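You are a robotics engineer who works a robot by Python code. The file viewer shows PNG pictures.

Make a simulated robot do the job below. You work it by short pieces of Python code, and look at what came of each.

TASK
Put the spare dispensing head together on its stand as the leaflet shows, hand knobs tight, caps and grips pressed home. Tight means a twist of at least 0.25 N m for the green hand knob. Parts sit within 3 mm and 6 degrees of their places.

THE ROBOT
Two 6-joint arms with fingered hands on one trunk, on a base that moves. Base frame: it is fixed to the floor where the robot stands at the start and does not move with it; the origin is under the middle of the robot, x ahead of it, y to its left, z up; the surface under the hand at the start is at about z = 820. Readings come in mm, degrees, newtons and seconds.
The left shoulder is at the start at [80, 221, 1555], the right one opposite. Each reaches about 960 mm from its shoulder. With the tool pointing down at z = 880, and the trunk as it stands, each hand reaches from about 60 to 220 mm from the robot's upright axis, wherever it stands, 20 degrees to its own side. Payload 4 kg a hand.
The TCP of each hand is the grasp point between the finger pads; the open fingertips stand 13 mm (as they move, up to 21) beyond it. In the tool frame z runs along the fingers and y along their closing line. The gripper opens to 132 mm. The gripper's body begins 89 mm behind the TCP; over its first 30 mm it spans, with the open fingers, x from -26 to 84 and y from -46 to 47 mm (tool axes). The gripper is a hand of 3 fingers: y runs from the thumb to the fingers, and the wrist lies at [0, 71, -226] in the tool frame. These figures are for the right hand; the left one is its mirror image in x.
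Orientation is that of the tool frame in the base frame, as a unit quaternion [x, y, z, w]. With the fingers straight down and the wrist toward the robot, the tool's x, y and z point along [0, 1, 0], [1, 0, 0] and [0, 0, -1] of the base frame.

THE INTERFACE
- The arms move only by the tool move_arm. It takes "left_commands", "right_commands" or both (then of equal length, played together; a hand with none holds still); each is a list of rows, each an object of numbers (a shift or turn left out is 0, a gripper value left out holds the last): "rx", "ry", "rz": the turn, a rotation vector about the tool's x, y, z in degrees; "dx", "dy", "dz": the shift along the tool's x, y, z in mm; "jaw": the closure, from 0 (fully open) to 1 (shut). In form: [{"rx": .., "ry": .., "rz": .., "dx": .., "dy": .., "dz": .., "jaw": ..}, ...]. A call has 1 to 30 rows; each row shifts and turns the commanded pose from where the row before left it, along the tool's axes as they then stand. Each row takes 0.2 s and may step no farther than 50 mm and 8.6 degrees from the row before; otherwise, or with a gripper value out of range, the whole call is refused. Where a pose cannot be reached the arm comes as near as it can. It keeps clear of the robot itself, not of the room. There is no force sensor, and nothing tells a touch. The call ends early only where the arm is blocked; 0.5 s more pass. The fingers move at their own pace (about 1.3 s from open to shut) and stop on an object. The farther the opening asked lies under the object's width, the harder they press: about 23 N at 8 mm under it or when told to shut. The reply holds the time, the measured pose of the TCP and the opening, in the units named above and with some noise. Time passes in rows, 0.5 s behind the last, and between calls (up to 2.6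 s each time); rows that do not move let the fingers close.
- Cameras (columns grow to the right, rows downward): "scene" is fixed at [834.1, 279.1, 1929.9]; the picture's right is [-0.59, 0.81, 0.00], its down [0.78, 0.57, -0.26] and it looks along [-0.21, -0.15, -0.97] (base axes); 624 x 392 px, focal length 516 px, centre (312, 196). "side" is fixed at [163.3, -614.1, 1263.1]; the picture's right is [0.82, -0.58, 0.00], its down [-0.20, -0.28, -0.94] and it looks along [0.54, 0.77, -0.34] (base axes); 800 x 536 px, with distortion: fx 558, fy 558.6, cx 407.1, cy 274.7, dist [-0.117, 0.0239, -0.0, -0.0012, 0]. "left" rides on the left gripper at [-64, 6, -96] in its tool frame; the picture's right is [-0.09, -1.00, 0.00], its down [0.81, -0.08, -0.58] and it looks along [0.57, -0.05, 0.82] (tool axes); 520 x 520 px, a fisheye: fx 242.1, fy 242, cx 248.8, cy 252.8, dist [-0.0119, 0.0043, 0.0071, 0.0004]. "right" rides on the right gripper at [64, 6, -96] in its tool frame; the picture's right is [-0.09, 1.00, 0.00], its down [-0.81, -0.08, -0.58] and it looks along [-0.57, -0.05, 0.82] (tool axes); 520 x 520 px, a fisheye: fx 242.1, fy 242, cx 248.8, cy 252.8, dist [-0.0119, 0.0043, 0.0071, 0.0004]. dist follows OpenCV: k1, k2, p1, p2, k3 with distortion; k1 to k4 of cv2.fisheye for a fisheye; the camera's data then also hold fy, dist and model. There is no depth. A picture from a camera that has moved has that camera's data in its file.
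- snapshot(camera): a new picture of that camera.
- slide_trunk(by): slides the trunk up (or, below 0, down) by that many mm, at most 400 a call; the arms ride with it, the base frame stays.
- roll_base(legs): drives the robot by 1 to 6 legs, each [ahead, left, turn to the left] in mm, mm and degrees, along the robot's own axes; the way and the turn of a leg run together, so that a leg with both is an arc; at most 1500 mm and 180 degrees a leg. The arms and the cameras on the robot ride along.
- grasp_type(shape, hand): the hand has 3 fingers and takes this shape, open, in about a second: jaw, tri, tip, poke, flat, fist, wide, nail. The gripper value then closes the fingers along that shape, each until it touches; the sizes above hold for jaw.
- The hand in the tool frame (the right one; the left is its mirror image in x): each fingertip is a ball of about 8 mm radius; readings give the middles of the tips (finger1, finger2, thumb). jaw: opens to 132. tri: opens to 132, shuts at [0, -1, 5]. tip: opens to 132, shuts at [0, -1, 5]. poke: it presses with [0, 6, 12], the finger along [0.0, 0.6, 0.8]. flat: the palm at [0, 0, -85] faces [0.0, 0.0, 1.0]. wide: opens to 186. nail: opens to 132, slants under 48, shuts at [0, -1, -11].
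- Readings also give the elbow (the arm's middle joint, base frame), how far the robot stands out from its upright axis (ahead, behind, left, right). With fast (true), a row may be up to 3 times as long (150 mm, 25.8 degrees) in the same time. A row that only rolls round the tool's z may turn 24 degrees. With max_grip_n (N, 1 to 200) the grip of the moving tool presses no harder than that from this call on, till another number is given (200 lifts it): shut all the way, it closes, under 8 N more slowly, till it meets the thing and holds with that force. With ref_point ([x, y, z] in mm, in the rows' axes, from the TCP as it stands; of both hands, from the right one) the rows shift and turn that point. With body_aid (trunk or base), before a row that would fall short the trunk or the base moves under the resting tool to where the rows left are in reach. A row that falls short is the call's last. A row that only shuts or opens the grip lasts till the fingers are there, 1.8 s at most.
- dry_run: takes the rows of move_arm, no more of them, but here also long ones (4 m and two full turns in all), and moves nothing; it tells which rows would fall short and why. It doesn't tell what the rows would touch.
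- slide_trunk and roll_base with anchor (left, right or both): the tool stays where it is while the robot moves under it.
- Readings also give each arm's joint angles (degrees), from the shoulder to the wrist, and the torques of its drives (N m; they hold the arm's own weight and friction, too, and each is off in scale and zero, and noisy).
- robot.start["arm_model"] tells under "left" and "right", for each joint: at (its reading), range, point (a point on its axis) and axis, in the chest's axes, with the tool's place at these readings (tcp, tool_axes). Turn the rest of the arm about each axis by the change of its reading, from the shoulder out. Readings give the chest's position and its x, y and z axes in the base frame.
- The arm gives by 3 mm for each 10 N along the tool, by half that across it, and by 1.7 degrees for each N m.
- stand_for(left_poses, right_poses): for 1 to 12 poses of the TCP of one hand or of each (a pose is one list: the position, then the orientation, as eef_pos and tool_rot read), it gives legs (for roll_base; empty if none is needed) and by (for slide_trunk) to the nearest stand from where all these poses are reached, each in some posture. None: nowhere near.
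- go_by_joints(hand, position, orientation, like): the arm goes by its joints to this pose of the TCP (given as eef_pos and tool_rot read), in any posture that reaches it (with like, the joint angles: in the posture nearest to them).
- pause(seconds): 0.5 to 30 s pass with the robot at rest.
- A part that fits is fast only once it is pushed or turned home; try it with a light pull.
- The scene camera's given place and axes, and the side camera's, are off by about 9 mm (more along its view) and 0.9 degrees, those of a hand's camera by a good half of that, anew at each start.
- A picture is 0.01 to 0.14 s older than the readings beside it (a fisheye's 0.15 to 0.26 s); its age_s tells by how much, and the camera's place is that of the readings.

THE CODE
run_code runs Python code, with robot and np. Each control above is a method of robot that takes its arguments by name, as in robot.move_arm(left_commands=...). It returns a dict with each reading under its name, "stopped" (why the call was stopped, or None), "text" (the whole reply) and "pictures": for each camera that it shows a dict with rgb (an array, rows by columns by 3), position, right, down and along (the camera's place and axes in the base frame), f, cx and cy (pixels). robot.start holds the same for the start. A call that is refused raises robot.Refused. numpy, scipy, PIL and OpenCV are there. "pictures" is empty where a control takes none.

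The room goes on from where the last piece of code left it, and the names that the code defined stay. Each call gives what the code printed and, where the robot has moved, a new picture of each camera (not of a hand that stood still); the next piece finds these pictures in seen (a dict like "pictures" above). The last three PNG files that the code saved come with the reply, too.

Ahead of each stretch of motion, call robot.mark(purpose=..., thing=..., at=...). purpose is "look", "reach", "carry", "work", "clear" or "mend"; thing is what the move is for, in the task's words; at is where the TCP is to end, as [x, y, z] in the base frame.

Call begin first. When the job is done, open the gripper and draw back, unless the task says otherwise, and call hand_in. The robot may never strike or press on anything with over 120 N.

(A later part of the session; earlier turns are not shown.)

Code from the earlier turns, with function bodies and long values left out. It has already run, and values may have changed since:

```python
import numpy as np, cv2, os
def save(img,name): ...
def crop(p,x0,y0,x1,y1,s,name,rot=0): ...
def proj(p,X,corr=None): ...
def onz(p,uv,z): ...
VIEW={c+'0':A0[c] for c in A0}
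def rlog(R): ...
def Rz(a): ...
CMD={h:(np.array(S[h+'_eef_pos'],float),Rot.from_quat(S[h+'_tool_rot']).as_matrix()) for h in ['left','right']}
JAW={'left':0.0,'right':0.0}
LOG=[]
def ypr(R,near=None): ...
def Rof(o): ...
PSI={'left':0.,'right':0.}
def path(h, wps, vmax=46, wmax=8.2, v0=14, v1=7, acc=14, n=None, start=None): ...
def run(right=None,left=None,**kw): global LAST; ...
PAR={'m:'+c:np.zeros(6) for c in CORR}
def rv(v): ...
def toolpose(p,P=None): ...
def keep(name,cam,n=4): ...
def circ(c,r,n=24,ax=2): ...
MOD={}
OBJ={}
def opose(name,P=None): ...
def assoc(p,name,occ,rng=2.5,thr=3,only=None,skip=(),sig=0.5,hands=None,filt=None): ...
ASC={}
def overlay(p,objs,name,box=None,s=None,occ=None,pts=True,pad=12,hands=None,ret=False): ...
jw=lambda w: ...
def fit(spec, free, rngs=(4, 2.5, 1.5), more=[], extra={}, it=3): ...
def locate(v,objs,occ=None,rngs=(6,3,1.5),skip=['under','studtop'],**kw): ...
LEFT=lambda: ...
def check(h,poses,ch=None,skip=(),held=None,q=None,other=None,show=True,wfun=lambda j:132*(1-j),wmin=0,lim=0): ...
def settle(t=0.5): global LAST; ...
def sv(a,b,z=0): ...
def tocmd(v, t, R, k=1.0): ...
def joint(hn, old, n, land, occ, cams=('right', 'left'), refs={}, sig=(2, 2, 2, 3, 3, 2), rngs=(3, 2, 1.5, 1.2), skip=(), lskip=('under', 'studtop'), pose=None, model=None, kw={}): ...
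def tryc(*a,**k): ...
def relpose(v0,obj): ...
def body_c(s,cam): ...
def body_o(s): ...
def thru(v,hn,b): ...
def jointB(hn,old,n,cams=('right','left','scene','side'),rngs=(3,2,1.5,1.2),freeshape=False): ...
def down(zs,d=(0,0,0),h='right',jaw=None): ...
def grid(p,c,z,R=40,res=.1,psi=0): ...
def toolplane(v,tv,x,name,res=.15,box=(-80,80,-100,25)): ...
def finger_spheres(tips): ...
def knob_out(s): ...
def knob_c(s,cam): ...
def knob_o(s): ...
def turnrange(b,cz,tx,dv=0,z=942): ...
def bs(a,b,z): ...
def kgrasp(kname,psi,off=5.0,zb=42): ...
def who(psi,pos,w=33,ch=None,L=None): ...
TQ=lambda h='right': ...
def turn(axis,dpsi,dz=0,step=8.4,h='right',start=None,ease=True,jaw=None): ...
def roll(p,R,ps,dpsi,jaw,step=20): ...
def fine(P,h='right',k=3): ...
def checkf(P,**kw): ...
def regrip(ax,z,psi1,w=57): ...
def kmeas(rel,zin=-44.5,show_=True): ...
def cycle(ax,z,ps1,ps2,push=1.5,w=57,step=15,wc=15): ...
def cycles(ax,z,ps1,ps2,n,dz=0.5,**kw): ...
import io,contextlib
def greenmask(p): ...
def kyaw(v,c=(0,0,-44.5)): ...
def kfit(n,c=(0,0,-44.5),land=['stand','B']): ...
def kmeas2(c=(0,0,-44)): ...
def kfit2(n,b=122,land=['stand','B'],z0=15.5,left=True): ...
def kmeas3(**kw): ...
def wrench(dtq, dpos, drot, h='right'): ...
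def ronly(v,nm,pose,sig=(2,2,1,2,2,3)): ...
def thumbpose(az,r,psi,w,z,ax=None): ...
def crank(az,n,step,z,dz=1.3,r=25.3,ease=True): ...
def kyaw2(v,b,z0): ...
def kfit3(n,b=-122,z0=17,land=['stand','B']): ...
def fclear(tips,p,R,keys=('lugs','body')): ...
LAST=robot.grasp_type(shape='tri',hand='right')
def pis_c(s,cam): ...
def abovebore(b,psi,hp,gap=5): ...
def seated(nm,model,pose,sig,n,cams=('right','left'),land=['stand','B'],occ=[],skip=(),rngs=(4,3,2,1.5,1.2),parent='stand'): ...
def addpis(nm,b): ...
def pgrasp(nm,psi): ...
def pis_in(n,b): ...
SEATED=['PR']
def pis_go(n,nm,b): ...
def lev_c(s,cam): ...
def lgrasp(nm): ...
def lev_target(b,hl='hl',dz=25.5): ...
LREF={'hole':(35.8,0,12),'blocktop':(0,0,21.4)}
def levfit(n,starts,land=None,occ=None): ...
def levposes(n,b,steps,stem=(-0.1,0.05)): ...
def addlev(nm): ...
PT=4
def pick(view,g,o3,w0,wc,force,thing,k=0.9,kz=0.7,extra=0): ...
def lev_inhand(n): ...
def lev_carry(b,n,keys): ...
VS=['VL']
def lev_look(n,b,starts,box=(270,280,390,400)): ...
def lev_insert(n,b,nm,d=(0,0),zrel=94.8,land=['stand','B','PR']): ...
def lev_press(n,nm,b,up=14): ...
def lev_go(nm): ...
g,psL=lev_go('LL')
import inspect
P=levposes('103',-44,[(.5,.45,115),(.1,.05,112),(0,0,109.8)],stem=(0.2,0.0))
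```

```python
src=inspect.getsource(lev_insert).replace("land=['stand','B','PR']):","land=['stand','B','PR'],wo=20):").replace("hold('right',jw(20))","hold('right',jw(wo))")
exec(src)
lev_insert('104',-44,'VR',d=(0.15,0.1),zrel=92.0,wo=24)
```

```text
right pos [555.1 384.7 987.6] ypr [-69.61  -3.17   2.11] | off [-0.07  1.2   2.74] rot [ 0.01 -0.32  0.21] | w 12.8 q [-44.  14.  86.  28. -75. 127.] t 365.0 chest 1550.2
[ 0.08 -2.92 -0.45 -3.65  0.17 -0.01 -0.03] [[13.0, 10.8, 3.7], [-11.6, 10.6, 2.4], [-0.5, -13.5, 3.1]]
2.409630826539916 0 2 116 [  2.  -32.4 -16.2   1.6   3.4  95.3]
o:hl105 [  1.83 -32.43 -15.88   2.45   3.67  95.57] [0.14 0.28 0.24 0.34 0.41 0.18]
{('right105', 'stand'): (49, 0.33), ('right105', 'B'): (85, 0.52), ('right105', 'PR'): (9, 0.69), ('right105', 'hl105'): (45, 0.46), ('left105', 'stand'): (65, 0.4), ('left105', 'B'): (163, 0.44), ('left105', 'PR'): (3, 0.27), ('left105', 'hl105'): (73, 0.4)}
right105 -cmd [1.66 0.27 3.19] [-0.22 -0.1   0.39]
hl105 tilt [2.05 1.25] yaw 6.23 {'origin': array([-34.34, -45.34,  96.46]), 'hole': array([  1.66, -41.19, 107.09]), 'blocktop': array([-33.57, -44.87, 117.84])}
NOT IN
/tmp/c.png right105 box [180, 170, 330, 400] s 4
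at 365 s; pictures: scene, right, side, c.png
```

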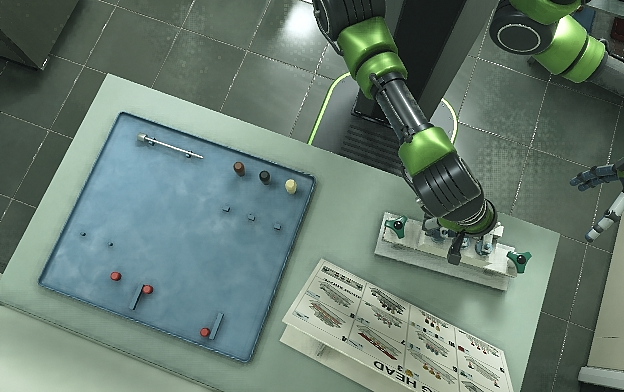

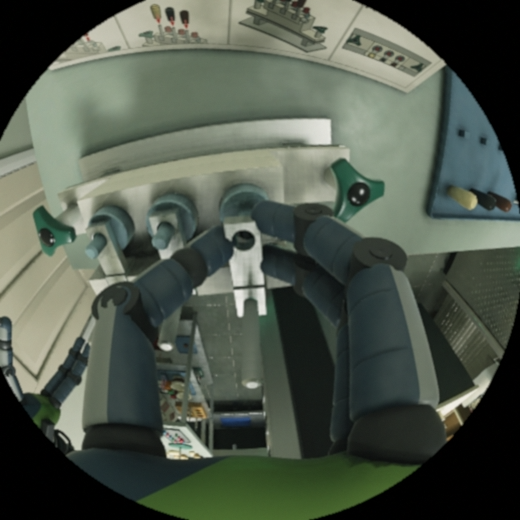

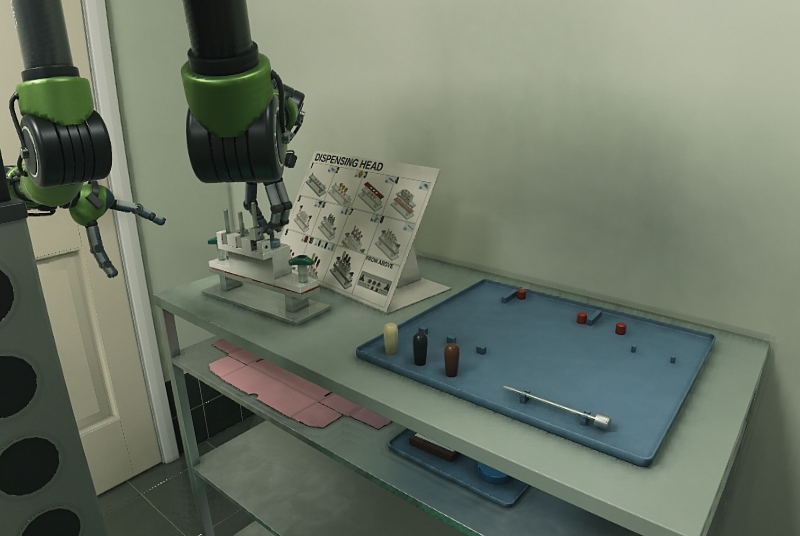

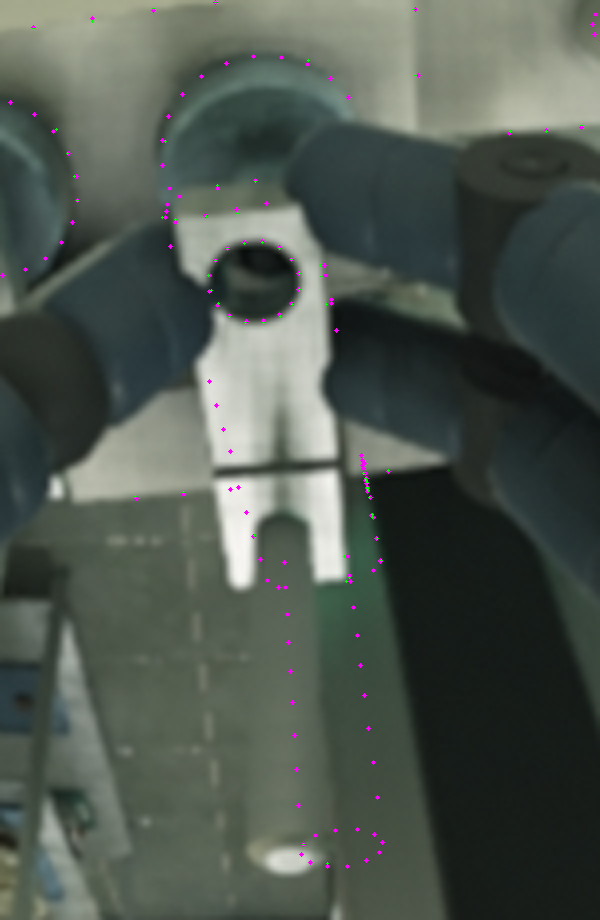

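```python
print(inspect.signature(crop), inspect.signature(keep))
for cam in ('right','left'): keep(cam+'105',cam,4)
from PIL import Image
def side_by_side(names,box,s,file):
    ims=[Image.fromarray(np.clip(VIEW[n]['rgb'],0,255).astype(np.uint8)).crop(box).resize(((box[2]-box[0])*s,(box[3]-box[1])*s),Image.BICUBIC) for n in names]
    W=sum(i.width for i in ims); o=Image.new('RGB',(W,ims[0].height)); x=0
    for i in ims: o.paste(i,(x,0)); x+=i.width
    o.save(file)
side_by_side(['right104','right105'],(205,175,295,330),7,'/tmp/a.png')
side_by_side(['left104','left105'],(270,305,345,385),10,'/tmp/b.png')
print(TQ())
```

```text
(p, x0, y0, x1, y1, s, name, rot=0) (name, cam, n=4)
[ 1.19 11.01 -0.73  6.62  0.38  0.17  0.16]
at 365 s; pictures: a.png, b.png
```

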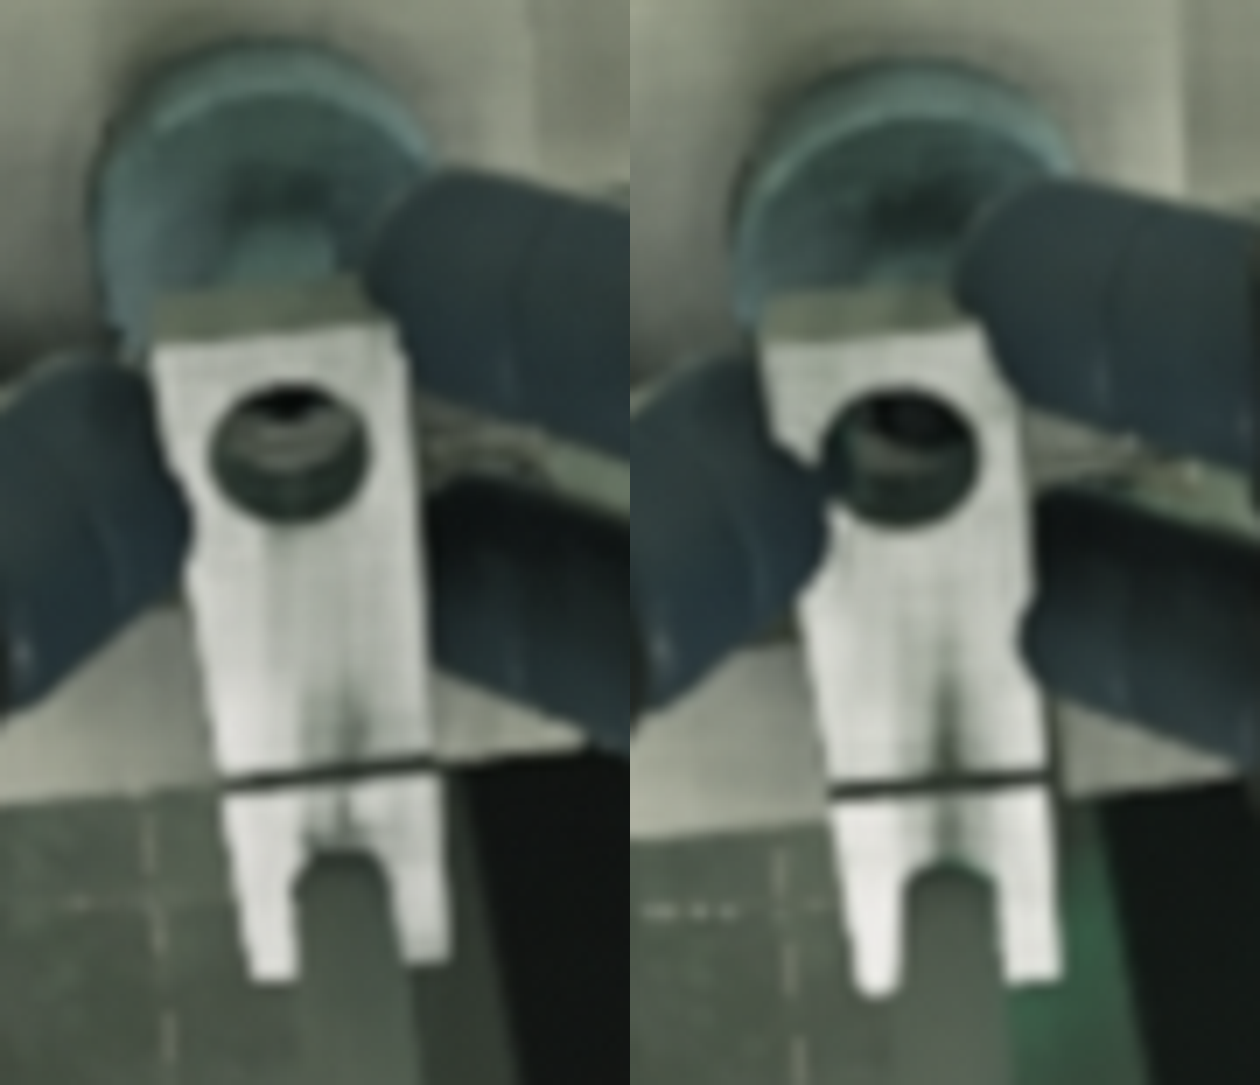

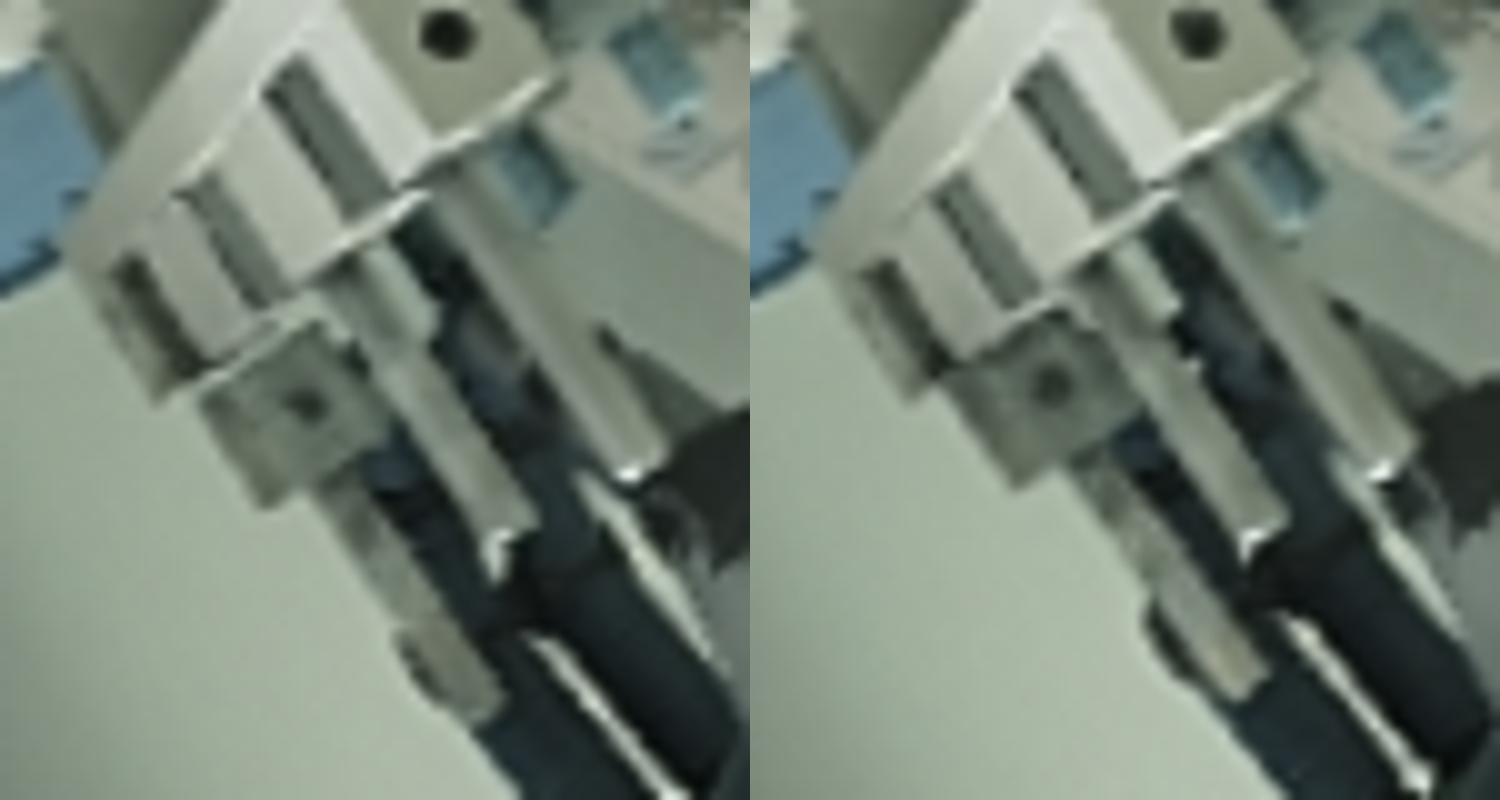

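```python
for k in ('PR','PM','PL','VL','VM','B'): print(k,PAR['o:'+k].round(2),OBJ[k].get('parent'))
for r,c in LOG[-4:]: print(r['right_fingertips'],r['right_eef_pos'] if 'right_eef_pos' in r else r.keys(), c['right'][0])
sp=joint('hl105','hl','105',['stand','B','PR','PM'],['stand','B']+SEATED+VS,refs=LREF,sig=(2,2,3,4,5,2),lskip=('under','studtop','bot'),pose=[-0.9,-33.6,-17.0,4.6,2.4,89.7],rngs=(3,2,1.5,1.2))
overlay(VIEW['right105'],['hl105','B','PR'],'/tmp/c.png',box=(180,170,330,400),occ=['hl105','B']+SEATED+VS)
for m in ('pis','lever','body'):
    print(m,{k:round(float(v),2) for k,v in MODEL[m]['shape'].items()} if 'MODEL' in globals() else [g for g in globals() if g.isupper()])
```

```text
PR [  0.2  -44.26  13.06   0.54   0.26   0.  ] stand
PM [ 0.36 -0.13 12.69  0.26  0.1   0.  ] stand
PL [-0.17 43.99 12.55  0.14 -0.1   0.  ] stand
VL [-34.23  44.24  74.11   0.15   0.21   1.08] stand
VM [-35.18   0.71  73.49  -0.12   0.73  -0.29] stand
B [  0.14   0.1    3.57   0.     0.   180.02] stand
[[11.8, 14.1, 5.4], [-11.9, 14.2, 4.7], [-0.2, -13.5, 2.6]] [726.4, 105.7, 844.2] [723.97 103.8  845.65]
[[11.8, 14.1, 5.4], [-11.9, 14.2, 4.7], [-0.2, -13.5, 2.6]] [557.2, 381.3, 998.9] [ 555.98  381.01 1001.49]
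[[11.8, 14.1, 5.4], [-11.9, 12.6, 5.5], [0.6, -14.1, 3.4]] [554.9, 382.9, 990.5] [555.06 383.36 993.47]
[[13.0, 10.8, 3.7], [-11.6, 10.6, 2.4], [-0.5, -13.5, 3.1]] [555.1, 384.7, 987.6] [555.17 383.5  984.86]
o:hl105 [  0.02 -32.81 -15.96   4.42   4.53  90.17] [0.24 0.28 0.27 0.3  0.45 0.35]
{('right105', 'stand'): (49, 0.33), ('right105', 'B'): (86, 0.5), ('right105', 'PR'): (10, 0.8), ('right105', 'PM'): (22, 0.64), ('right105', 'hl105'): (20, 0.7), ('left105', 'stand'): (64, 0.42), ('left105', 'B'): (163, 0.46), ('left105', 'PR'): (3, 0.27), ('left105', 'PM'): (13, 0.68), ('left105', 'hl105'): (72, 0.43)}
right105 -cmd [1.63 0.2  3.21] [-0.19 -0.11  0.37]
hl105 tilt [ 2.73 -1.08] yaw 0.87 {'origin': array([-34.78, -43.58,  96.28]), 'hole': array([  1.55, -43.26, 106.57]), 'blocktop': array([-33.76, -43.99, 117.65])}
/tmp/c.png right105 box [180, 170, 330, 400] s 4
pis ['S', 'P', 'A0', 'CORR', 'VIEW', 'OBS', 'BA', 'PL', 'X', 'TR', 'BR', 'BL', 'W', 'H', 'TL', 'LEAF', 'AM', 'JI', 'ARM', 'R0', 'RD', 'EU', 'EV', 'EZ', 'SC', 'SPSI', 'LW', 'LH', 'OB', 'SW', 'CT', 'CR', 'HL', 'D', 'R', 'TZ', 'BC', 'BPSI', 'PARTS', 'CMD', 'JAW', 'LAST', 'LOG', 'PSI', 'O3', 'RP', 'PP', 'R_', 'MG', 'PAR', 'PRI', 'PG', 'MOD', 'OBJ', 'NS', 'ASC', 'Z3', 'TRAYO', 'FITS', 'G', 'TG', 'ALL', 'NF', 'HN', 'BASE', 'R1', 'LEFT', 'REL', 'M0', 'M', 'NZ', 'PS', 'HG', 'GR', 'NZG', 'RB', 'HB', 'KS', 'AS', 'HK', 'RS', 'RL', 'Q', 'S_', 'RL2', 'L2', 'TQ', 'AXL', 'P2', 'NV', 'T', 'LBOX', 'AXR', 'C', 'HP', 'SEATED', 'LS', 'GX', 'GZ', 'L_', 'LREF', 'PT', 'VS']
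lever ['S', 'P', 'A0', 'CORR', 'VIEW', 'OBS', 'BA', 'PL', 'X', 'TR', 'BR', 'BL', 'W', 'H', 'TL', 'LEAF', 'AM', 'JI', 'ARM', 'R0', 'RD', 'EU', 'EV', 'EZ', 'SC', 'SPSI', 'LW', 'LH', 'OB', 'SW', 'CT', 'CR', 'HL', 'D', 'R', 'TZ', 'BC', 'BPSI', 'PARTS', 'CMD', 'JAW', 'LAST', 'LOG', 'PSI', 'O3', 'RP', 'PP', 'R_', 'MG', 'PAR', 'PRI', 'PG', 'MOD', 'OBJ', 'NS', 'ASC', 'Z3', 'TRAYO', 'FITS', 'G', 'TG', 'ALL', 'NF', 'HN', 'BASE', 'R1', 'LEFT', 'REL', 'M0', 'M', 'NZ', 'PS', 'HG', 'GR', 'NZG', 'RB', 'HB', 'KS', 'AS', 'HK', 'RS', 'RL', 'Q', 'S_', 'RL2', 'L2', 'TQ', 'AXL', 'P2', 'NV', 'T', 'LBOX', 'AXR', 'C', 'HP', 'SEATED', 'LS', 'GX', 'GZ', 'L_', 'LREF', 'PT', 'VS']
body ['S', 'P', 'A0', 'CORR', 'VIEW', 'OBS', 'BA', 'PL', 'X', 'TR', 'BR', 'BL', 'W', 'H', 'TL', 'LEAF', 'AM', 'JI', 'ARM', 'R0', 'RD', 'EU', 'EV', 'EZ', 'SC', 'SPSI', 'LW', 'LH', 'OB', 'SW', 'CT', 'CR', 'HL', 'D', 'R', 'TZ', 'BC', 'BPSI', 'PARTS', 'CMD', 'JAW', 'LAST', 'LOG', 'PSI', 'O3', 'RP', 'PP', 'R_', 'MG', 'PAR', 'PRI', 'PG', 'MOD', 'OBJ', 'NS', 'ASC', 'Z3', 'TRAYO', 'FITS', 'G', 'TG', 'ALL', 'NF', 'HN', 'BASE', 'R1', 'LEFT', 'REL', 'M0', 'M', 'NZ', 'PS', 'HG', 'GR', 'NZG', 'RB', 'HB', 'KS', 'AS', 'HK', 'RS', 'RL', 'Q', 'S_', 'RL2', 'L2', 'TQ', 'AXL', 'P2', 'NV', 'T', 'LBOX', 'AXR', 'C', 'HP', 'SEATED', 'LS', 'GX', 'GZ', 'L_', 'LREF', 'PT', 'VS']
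at 365 s; pictures: c.png
```

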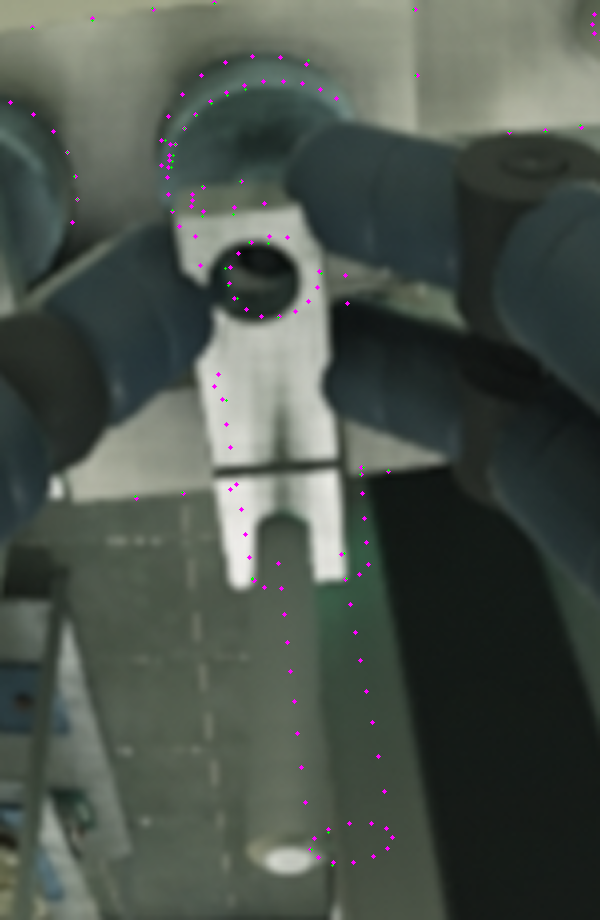

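```python
def multifit(hn,old,n,starts,land,occ,refs,sig=(2,2,3,4,5,2),cams=('right','left'),skip=(),model=None):
    best=None
    for st in starts:
        with contextlib.redirect_stdout(io.StringIO()):
            sp=joint(hn,old,n,land,occ,cams=cams,refs=refs,sig=sig,lskip=('under','studtop','bot'),pose=list(st),rngs=(3,2,1.5),skip=skip,model=model)
        G=[assoc(VIEW[v],o_,**{'rng':1.0,**kw}) for v,o_,kw in sp if o_==hn]; sc=sum(len(ASC[(v,o_)][0]) for v,o_,kw in sp if o_==hn)
        print(np.round(st,1),sc,PAR['o:'+hn].round(1))
        if best is None or sc>best[0]: best=(sc,PAR['o:'+hn].copy())
    return joint(hn,old,n,land,occ,cams=cams,refs=refs,sig=sig,lskip=('under','studtop','bot'),pose=best[1],rngs=(2,1.5,1.2),skip=skip,model=model)
sp=multifit('hl105','hl','105',[[-2.1,-32.5,-16.3,r,p,89.7] for r in (1.5,3,4.5) for p in (2.4,4)],['stand','B','PR','PM'],['stand','B']+SEATED+VS,LREF)
overlay(VIEW['right105'],['hl105','B','PR'],'/tmp/c.png',box=(180,170,330,400),occ=['hl105','B']+SEATED+VS)
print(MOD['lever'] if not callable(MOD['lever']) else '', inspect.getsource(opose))
```

```text
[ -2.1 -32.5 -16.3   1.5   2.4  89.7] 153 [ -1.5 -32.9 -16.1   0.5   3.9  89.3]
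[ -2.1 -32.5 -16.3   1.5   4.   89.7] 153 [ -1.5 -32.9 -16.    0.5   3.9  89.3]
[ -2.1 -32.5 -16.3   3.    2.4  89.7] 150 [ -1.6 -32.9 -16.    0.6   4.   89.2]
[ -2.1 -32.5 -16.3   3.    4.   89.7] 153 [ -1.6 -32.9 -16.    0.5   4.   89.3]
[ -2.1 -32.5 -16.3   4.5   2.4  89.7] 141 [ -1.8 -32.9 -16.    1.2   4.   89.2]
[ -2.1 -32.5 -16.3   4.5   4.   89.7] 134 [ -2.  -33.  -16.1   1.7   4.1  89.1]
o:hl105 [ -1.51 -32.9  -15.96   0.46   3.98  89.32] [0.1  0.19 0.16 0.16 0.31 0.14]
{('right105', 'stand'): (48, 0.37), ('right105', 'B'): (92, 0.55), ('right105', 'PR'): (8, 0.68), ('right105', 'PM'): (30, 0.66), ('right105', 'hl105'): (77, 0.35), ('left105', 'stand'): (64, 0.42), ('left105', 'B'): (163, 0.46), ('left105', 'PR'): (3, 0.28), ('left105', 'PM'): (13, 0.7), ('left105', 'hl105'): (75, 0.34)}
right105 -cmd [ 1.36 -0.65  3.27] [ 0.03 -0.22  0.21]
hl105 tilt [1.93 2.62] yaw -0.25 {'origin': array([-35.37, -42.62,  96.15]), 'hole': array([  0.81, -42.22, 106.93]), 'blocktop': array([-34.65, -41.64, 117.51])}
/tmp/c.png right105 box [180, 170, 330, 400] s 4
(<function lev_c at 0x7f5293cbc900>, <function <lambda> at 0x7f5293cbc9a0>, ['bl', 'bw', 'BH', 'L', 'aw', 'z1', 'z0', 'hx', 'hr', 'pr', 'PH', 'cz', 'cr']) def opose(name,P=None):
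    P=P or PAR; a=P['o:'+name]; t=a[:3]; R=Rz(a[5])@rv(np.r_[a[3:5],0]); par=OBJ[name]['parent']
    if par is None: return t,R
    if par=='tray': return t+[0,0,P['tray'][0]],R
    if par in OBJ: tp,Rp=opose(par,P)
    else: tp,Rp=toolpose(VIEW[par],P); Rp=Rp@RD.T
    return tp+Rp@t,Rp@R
at 365 s; pictures: c.png
```

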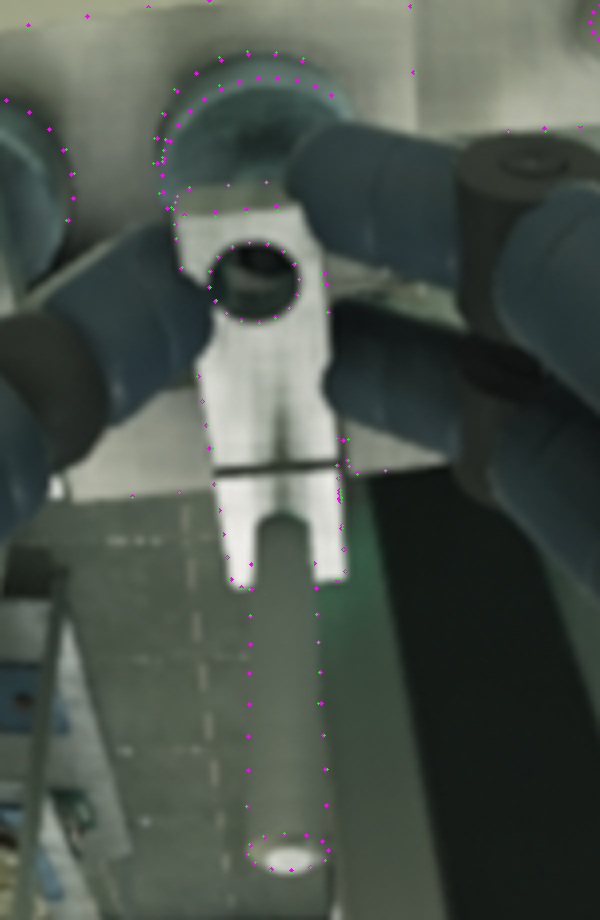

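```python
print([k for k in VIEW if k[-3:].isdigit() or k[-2]=='9'])
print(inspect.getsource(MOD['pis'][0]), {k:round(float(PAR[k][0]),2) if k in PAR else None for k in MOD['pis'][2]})
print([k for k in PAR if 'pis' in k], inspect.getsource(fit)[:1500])
overlay(VIEW['right103'],['hl103','B','PR'],'/tmp/a.png',box=(200,165,300,260),occ=['hl103','B']+SEATED+VS)
overlay(VIEW['right104'],['hl104','B','PR'],'/tmp/b.png',box=(200,165,300,260),occ=['hl104','B']+SEATED+VS)
```

```text
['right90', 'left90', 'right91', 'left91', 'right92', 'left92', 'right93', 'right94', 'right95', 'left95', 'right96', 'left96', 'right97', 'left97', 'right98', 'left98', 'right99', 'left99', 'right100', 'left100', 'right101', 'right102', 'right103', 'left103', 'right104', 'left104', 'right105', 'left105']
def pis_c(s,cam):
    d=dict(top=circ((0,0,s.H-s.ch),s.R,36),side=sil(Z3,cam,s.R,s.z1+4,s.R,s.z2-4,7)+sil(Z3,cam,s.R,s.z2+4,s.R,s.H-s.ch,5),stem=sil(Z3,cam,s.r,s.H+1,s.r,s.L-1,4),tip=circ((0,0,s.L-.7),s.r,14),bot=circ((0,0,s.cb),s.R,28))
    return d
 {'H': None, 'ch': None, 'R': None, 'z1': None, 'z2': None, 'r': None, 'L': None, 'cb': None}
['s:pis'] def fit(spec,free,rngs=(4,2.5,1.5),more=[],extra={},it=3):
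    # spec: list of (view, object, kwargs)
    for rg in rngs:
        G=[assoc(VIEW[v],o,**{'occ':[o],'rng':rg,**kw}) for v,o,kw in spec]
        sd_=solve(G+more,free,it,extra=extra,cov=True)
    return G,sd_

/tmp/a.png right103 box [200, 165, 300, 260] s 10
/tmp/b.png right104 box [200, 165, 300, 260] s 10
at 365 s; pictures: a.png, b.png
```

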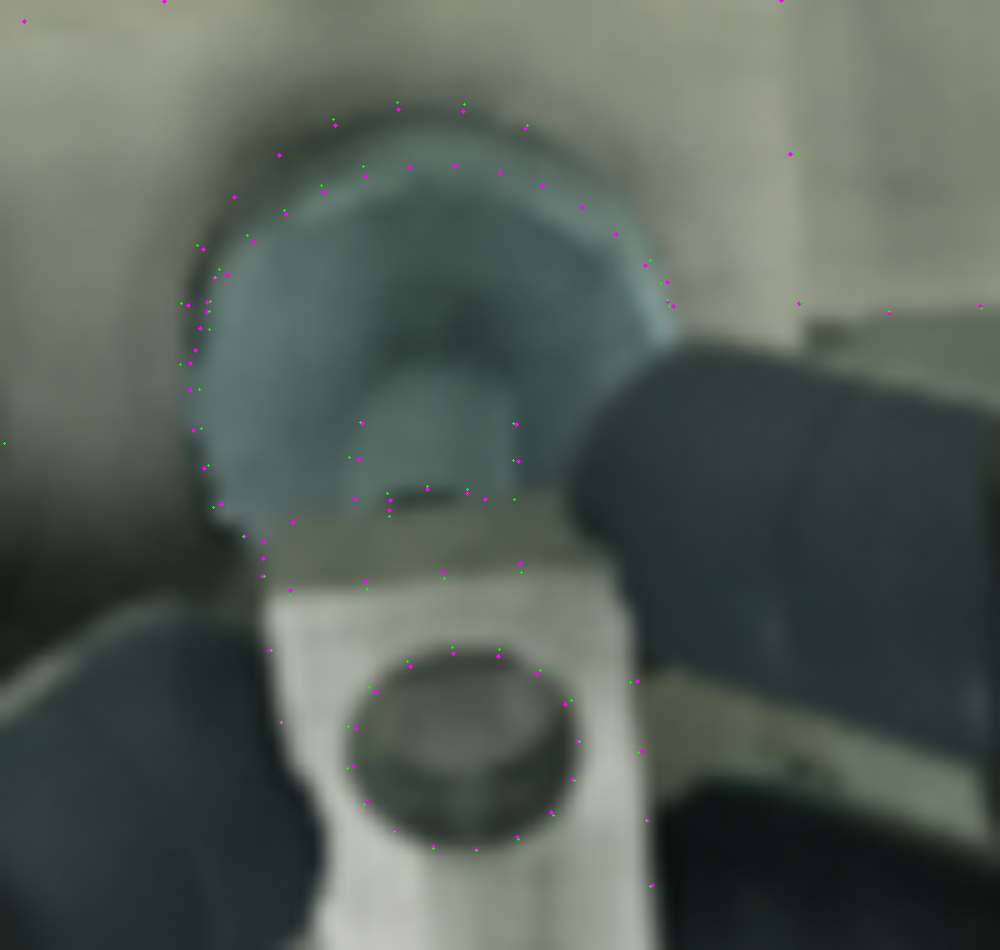

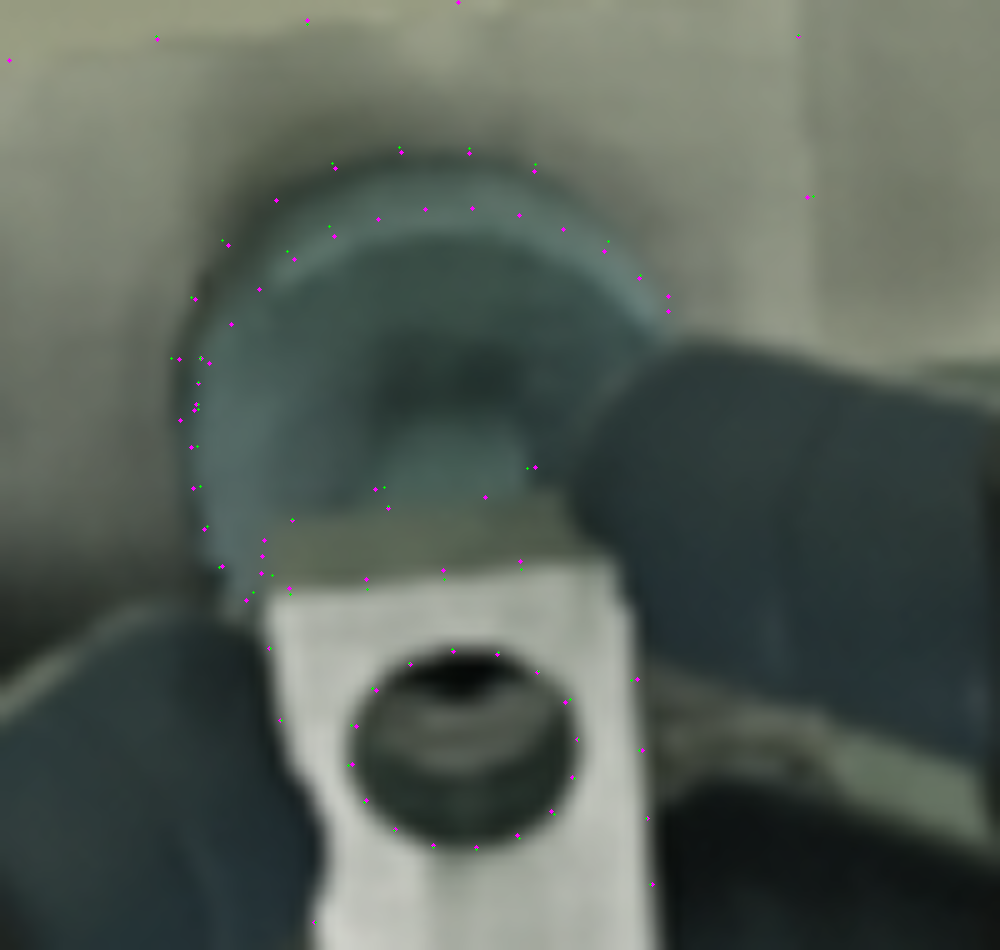

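```python
ts,Rs=opose('stand')
def stemtop(nm):
    t,R=opose(nm); L=PAR['s:pis'][MOD['pis'][2].index('L')]; return Rs.T@(t+R@np.array([0,0,L])-ts)
print([stemtop(k) for k in SEATED])
def heldcmd(hn,view,ref,target,Rn,offview=None):
    # command for the right hand that puts point ref of the held thing at target (stand frame), thing turned to Rn (stand frame)
    ts,Rs=opose('stand'); t,R=toolpose(VIEW[view]); to,Ro=opose(hn); Q=Rs@Rn@Ro.T
    tn=ts+Rs@np.array(target,float)+Q@(t-to-Ro@np.array(ref,float)); pc,o=tocmd(offview or view,tn,Q@R); return (pc,Rof(o),JAW['right'],o[0])
to,Ro=opose('hl105'); w0=rlog(Rs.T@Ro); print(np.degrees(w0))
Rn=lambda f: rv(np.degrees(w0*f))
P=[heldcmd('hl105','right105',[35.7,0,12],tg,Rn(f),'right104') for tg,f in (((0.5,-42.8,106.5),1),((0.4,-43.3,110),.7),((0.35,-44.5,110.6),.35),((0.35,-44.8,110.0),.3))]
for p in P: print(p[0],ypr(p[1],-70))
print(CMD['right'][0])
```

```text
[array([  0.64, -45.16, 107.91]), array([  0.53,  -0.56, 107.54]), array([ -0.34,  43.76, 107.4 ])]
[-2.63  1.92 -0.21]
[555.73 383.95 989.22] [-69.84  -3.06   1.82]
[555.78 383.33 992.67] [-69.8   -2.27   2.4 ]
[556.11 382.06 993.21] [-69.76  -1.36   3.08]
[556.21 381.76 992.6 ] [-69.76  -1.23   3.18]
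[555.17 383.5  984.86]
at 365 s; pictures: none, as the robot has not moved
```

```python
robot.mark(purpose='mend',thing='lever',at=[float(x) for x in P[-1][0]])
run(right=P)
for cam in ('right','left'): keep(cam+'106',cam,4)
LAND=['stand','B','PR','PM']; OCC=['stand','B']+SEATED+VS
sp=multifit('hl106','hl','106',[[-1.3,-32.8,-16.3,r,p,89.5] for r in (0.5,2) for p in (2.4,4)],LAND,OCC,LREF)
overlay(VIEW['right106'],['hl106','B','PR'],'/tmp/b.png',box=(200,165,300,260),occ=['hl106','B']+SEATED+VS)
overlay(VIEW['right106'],['hl106','B','PR'],'/tmp/c.png',box=(180,170,330,400),occ=['hl106','B']+SEATED+VS)
print(LAST['right_fingertips'],TQ())
```

```text
right pos [556.1 381.3 991.3] ypr [-69.83  -1.64   3.32] | off [-0.11 -0.46 -1.3 ] rot [-0.34 -0.27 -0.08] | w 12.8 q [-43.  12.  88.  28. -75. 126.] t 365.9 chest 1550.0
[ -1.3 -32.8 -16.3   0.5   2.4  89.5] 133 [ -2.1 -32.3 -16.5   1.3   2.7  89. ]
[ -1.3 -32.8 -16.3   0.5   4.   89.5] 155 [ -1.6 -32.5 -16.6  -0.1   2.9  89.2]
[ -1.3 -32.8 -16.3   2.    2.4  89.5] 133 [ -2.2 -31.9 -16.3   1.7   2.2  88.9]
[ -1.3 -32.8 -16.3   2.    4.   89.5] 133 [ -2.3 -32.3 -16.5   1.7   2.6  89. ]
o:hl106 [ -1.57 -32.53 -16.52  -0.16   3.02  89.16] [0.08 0.21 0.16 0.15 0.35 0.13]
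{('right106', 'stand'): (45, 0.36), ('right106', 'B'): (96, 0.59), ('right106', 'PR'): (13, 0.41), ('right106', 'PM'): (34, 0.57), ('right106', 'hl106'): (84, 0.41), ('left106', 'stand'): (64, 0.4), ('left106', 'B'): (170, 0.48), ('left106', 'PR'): (5, 0.22), ('left106', 'PM'): (11, 0.44), ('left106', 'hl106'): (72, 0.44)}
right106 -cmd [ 0.72 -0.12 -1.82] [-0.58 -0.12 -0.07]
hl106 tilt [-0.08  1.93] yaw -0.52 {'origin': array([-34.68, -43.36,  97.66]), 'hole': array([  1.1 , -43.29, 109.72]), 'blocktop': array([-34.71, -42.64, 119.05])}
/tmp/b.png right106 box [200, 165, 300, 260] s 10
/tmp/c.png right106 box [180, 170, 330, 400] s 4
[[13.0, 10.8, 3.7], [-11.6, 10.6, 2.4], [-0.5, -13.5, 3.1]] [ 1.94 13.27 -0.36  9.93  0.44  0.48  0.14]
at 366 s; pictures: scene, right, side, b.png, c.png
```

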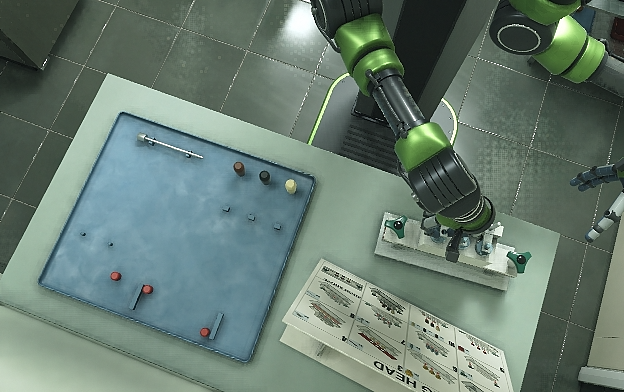

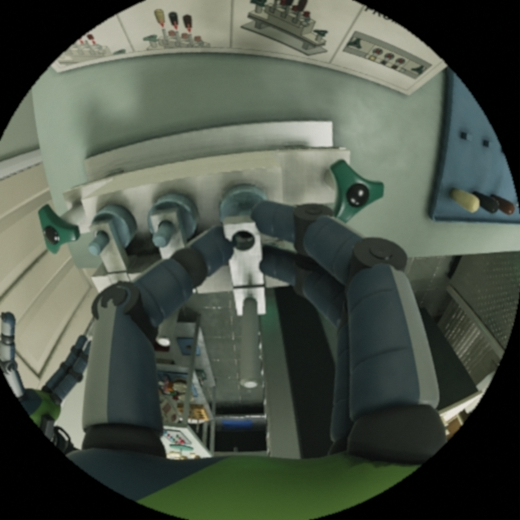

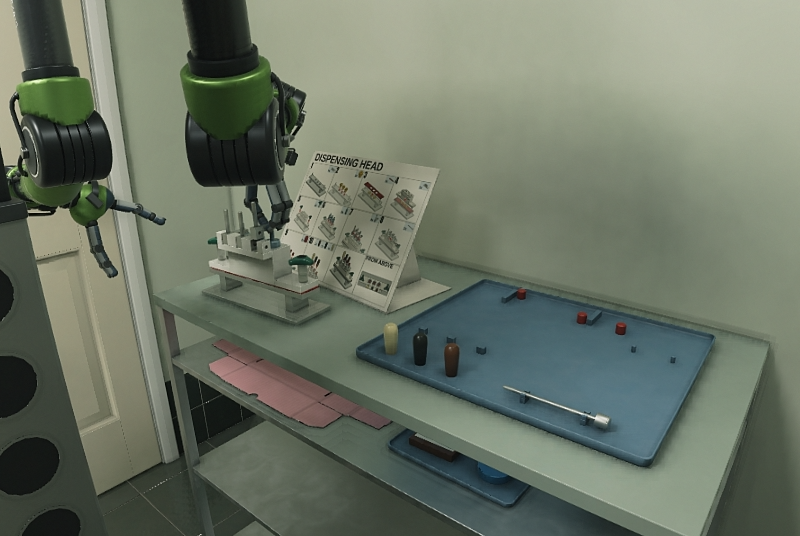

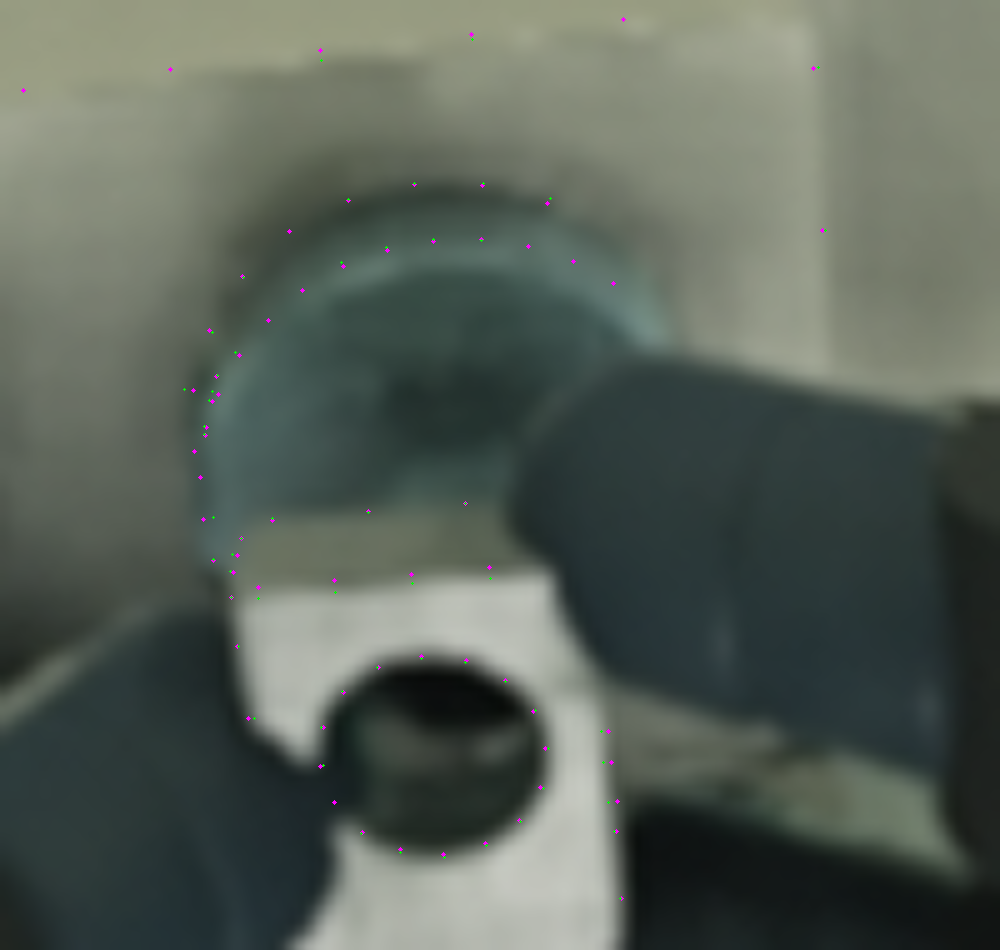

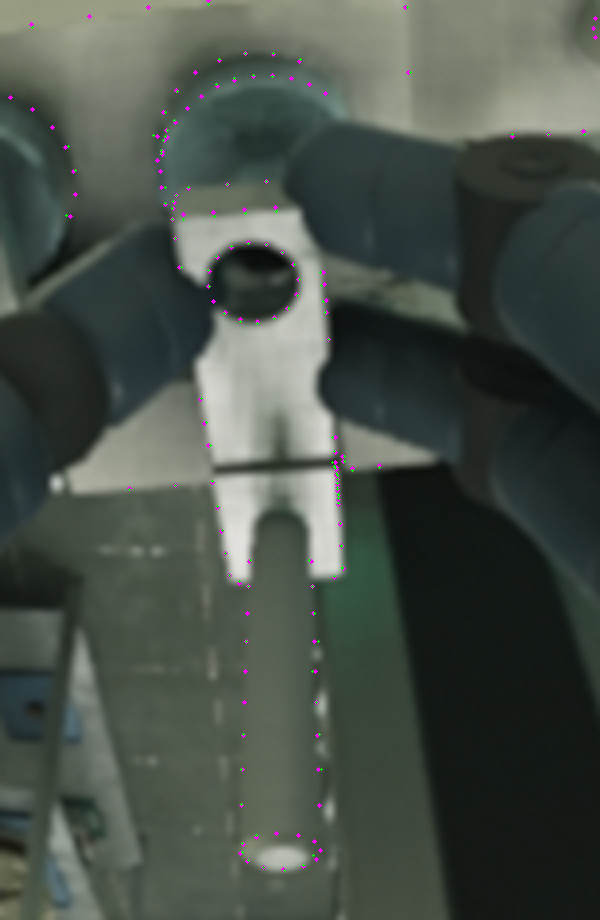

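```python
ims=[]
for v,uv in (('right103',(242.5,213.7)),('right104',(245.7,235.2)),('right106',(247.0,238.0))):
    p=VIEW[v]; box=(228,205,265,255); s=14
    im=cv2.resize(p['rgb'][box[1]:box[3],box[0]:box[2]],None,fx=s,fy=s,interpolation=cv2.INTER_CUBIC); im=np.clip(im.astype(float)*1.8,0,255).astype(np.uint8)
    t,R=opose('PR'); c=circ((0,0,94.85),3.8,24)@R.T+t
    for u in proj(p,c): cv2.circle(im,(int((u[0]-box[0])*s),int((u[1]-box[1])*s)),2,(255,0,255),-1)
    t,R=opose('hl'+v[5:]); c=circ((35.63,0,12.14),5.08,24)@R.T+t
    for u in proj(p,c): cv2.circle(im,(int((u[0]-box[0])*s),int((u[1]-box[1])*s)),2,(0,255,0),-1)
    ims.append(im); print(v,Rs.T@(onz(p,np.array(uv),874.82+107.9)-ts))
save(np.hstack(ims),'/tmp/a.png')
```

```text
right103 [  5.57 -45.08 107.9 ]
right104 [ -3.   -43.86 107.9 ]
right106 [ -2.84 -44.53 107.9 ]
at 366 s; pictures: a.png
```

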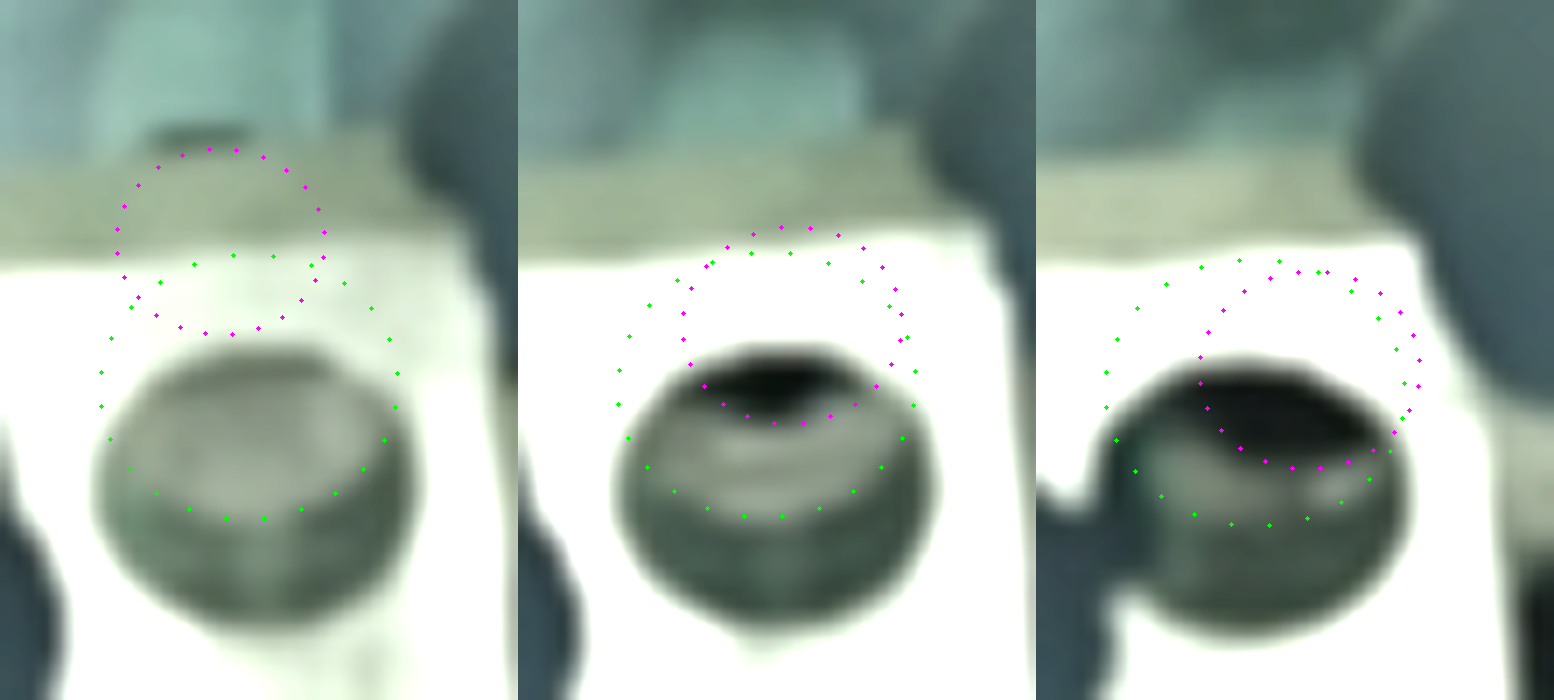

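```python
Rt=Rz(-1.3)@rv(np.array([-0.6,1.2,0.]))
to,Ro=opose('hl106'); R0_=Rs.T@Ro
Rh=rv(np.degrees(rlog(Rt@R0_.T))*.6)@R0_
P=[heldcmd('hl106','right106',[35.7,0,12],(0.85,-44.3,109.6),Rh),heldcmd('hl106','right106',[35.7,0,12],(0.7,-44.9,109.3),Rt)]
for p in P: print(p[0],ypr(p[1],-70))
run(right=P)
def levchk(n,prev):
    for cam in ('right','left'): keep(cam+n,cam,3)
    s0=PAR['o:hl'+prev].copy()
    sp=multifit('hl'+n,'hl',n,[s0,s0+[0,0,0,-.7,1,0]],LAND,OCC,LREF)
    p=VIEW['right'+n]; box=(220,195,275,260); s=14
    im=cv2.resize(p['rgb'][box[1]:box[3],box[0]:box[2]],None,fx=s,fy=s,interpolation=cv2.INTER_CUBIC); im=np.clip(im.astype(float)*1.4,0,255).astype(np.uint8)
    t,R=opose('PR'); c=circ((0,0,94.85),3.8,24)@R.T+t
    for u in proj(p,c): cv2.circle(im,(int((u[0]-box[0])*s),int((u[1]-box[1])*s)),2,(255,0,255),-1)
    t,R=opose('hl'+n); c=circ((35.63,0,12.14),5.08,24)@R.T+t
    for u in proj(p,c): cv2.circle(im,(int((u[0]-box[0])*s),int((u[1]-box[1])*s)),2,(0,255,0),-1)
    save(im,'/tmp/a.png'); print(LAST['right_fingertips'],TQ())
levchk('107','106')
```

```text
[556.5  380.73 992.53] [-70.25  -0.41   2.42]
[556.62 380.1  992.25] [-70.58   0.13   1.91]
right pos [557.8 379.3 989.8] ypr [-70.42   0.01   1.98] | off [ 1.18 -0.8  -2.45] rot [-0.09 -0.11  0.16] | w 12.8 q [-42.  12.  88.  31. -74. 126.] t 366.7 chest 1550.0
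[ -1.6 -32.5 -16.5  -0.2   3.   89.2] 150 [ -1.2 -32.5 -17.2   0.    2.2  89.5]
[ -1.6 -32.5 -16.5  -0.9   4.   89.2] 151 [ -1.2 -32.4 -17.2   0.    2.1  89.5]
o:hl107 [ -1.17 -32.52 -17.11  -0.     2.34  89.56] [0.09 0.2  0.16 0.17 0.32 0.14]
{('right107', 'stand'): (48, 0.39), ('right107', 'B'): (89, 0.56), ('right107', 'PR'): (9, 0.7), ('right107', 'PM'): (28, 0.57), ('right107', 'hl107'): (77, 0.36), ('left107', 'stand'): (62, 0.39), ('left107', 'B'): (167, 0.45), ('left107', 'PR'): (4, 0.17), ('left107', 'PM'): (13, 0.61), ('left107', 'hl107'): (75, 0.4)}
right107 -cmd [ 1.58 -1.61 -1.61] [ 0.11 -0.29  0.4 ]
hl107 tilt [ 0.11 -0.15] yaw -0.44 {'origin': array([-34.79, -46.37,  97.46]), 'hole': array([  1.03, -46.67, 109.39]), 'blocktop': array([-34.75, -46.42, 118.86])}
[[13.0, 10.8, 3.7], [-11.6, 10.6, 2.4], [-0.5, -13.5, 3.1]] [ 1.6  13.41 -0.56  9.42  0.51  0.32  0.13]
at 367 s; pictures: scene, side, a.png
```

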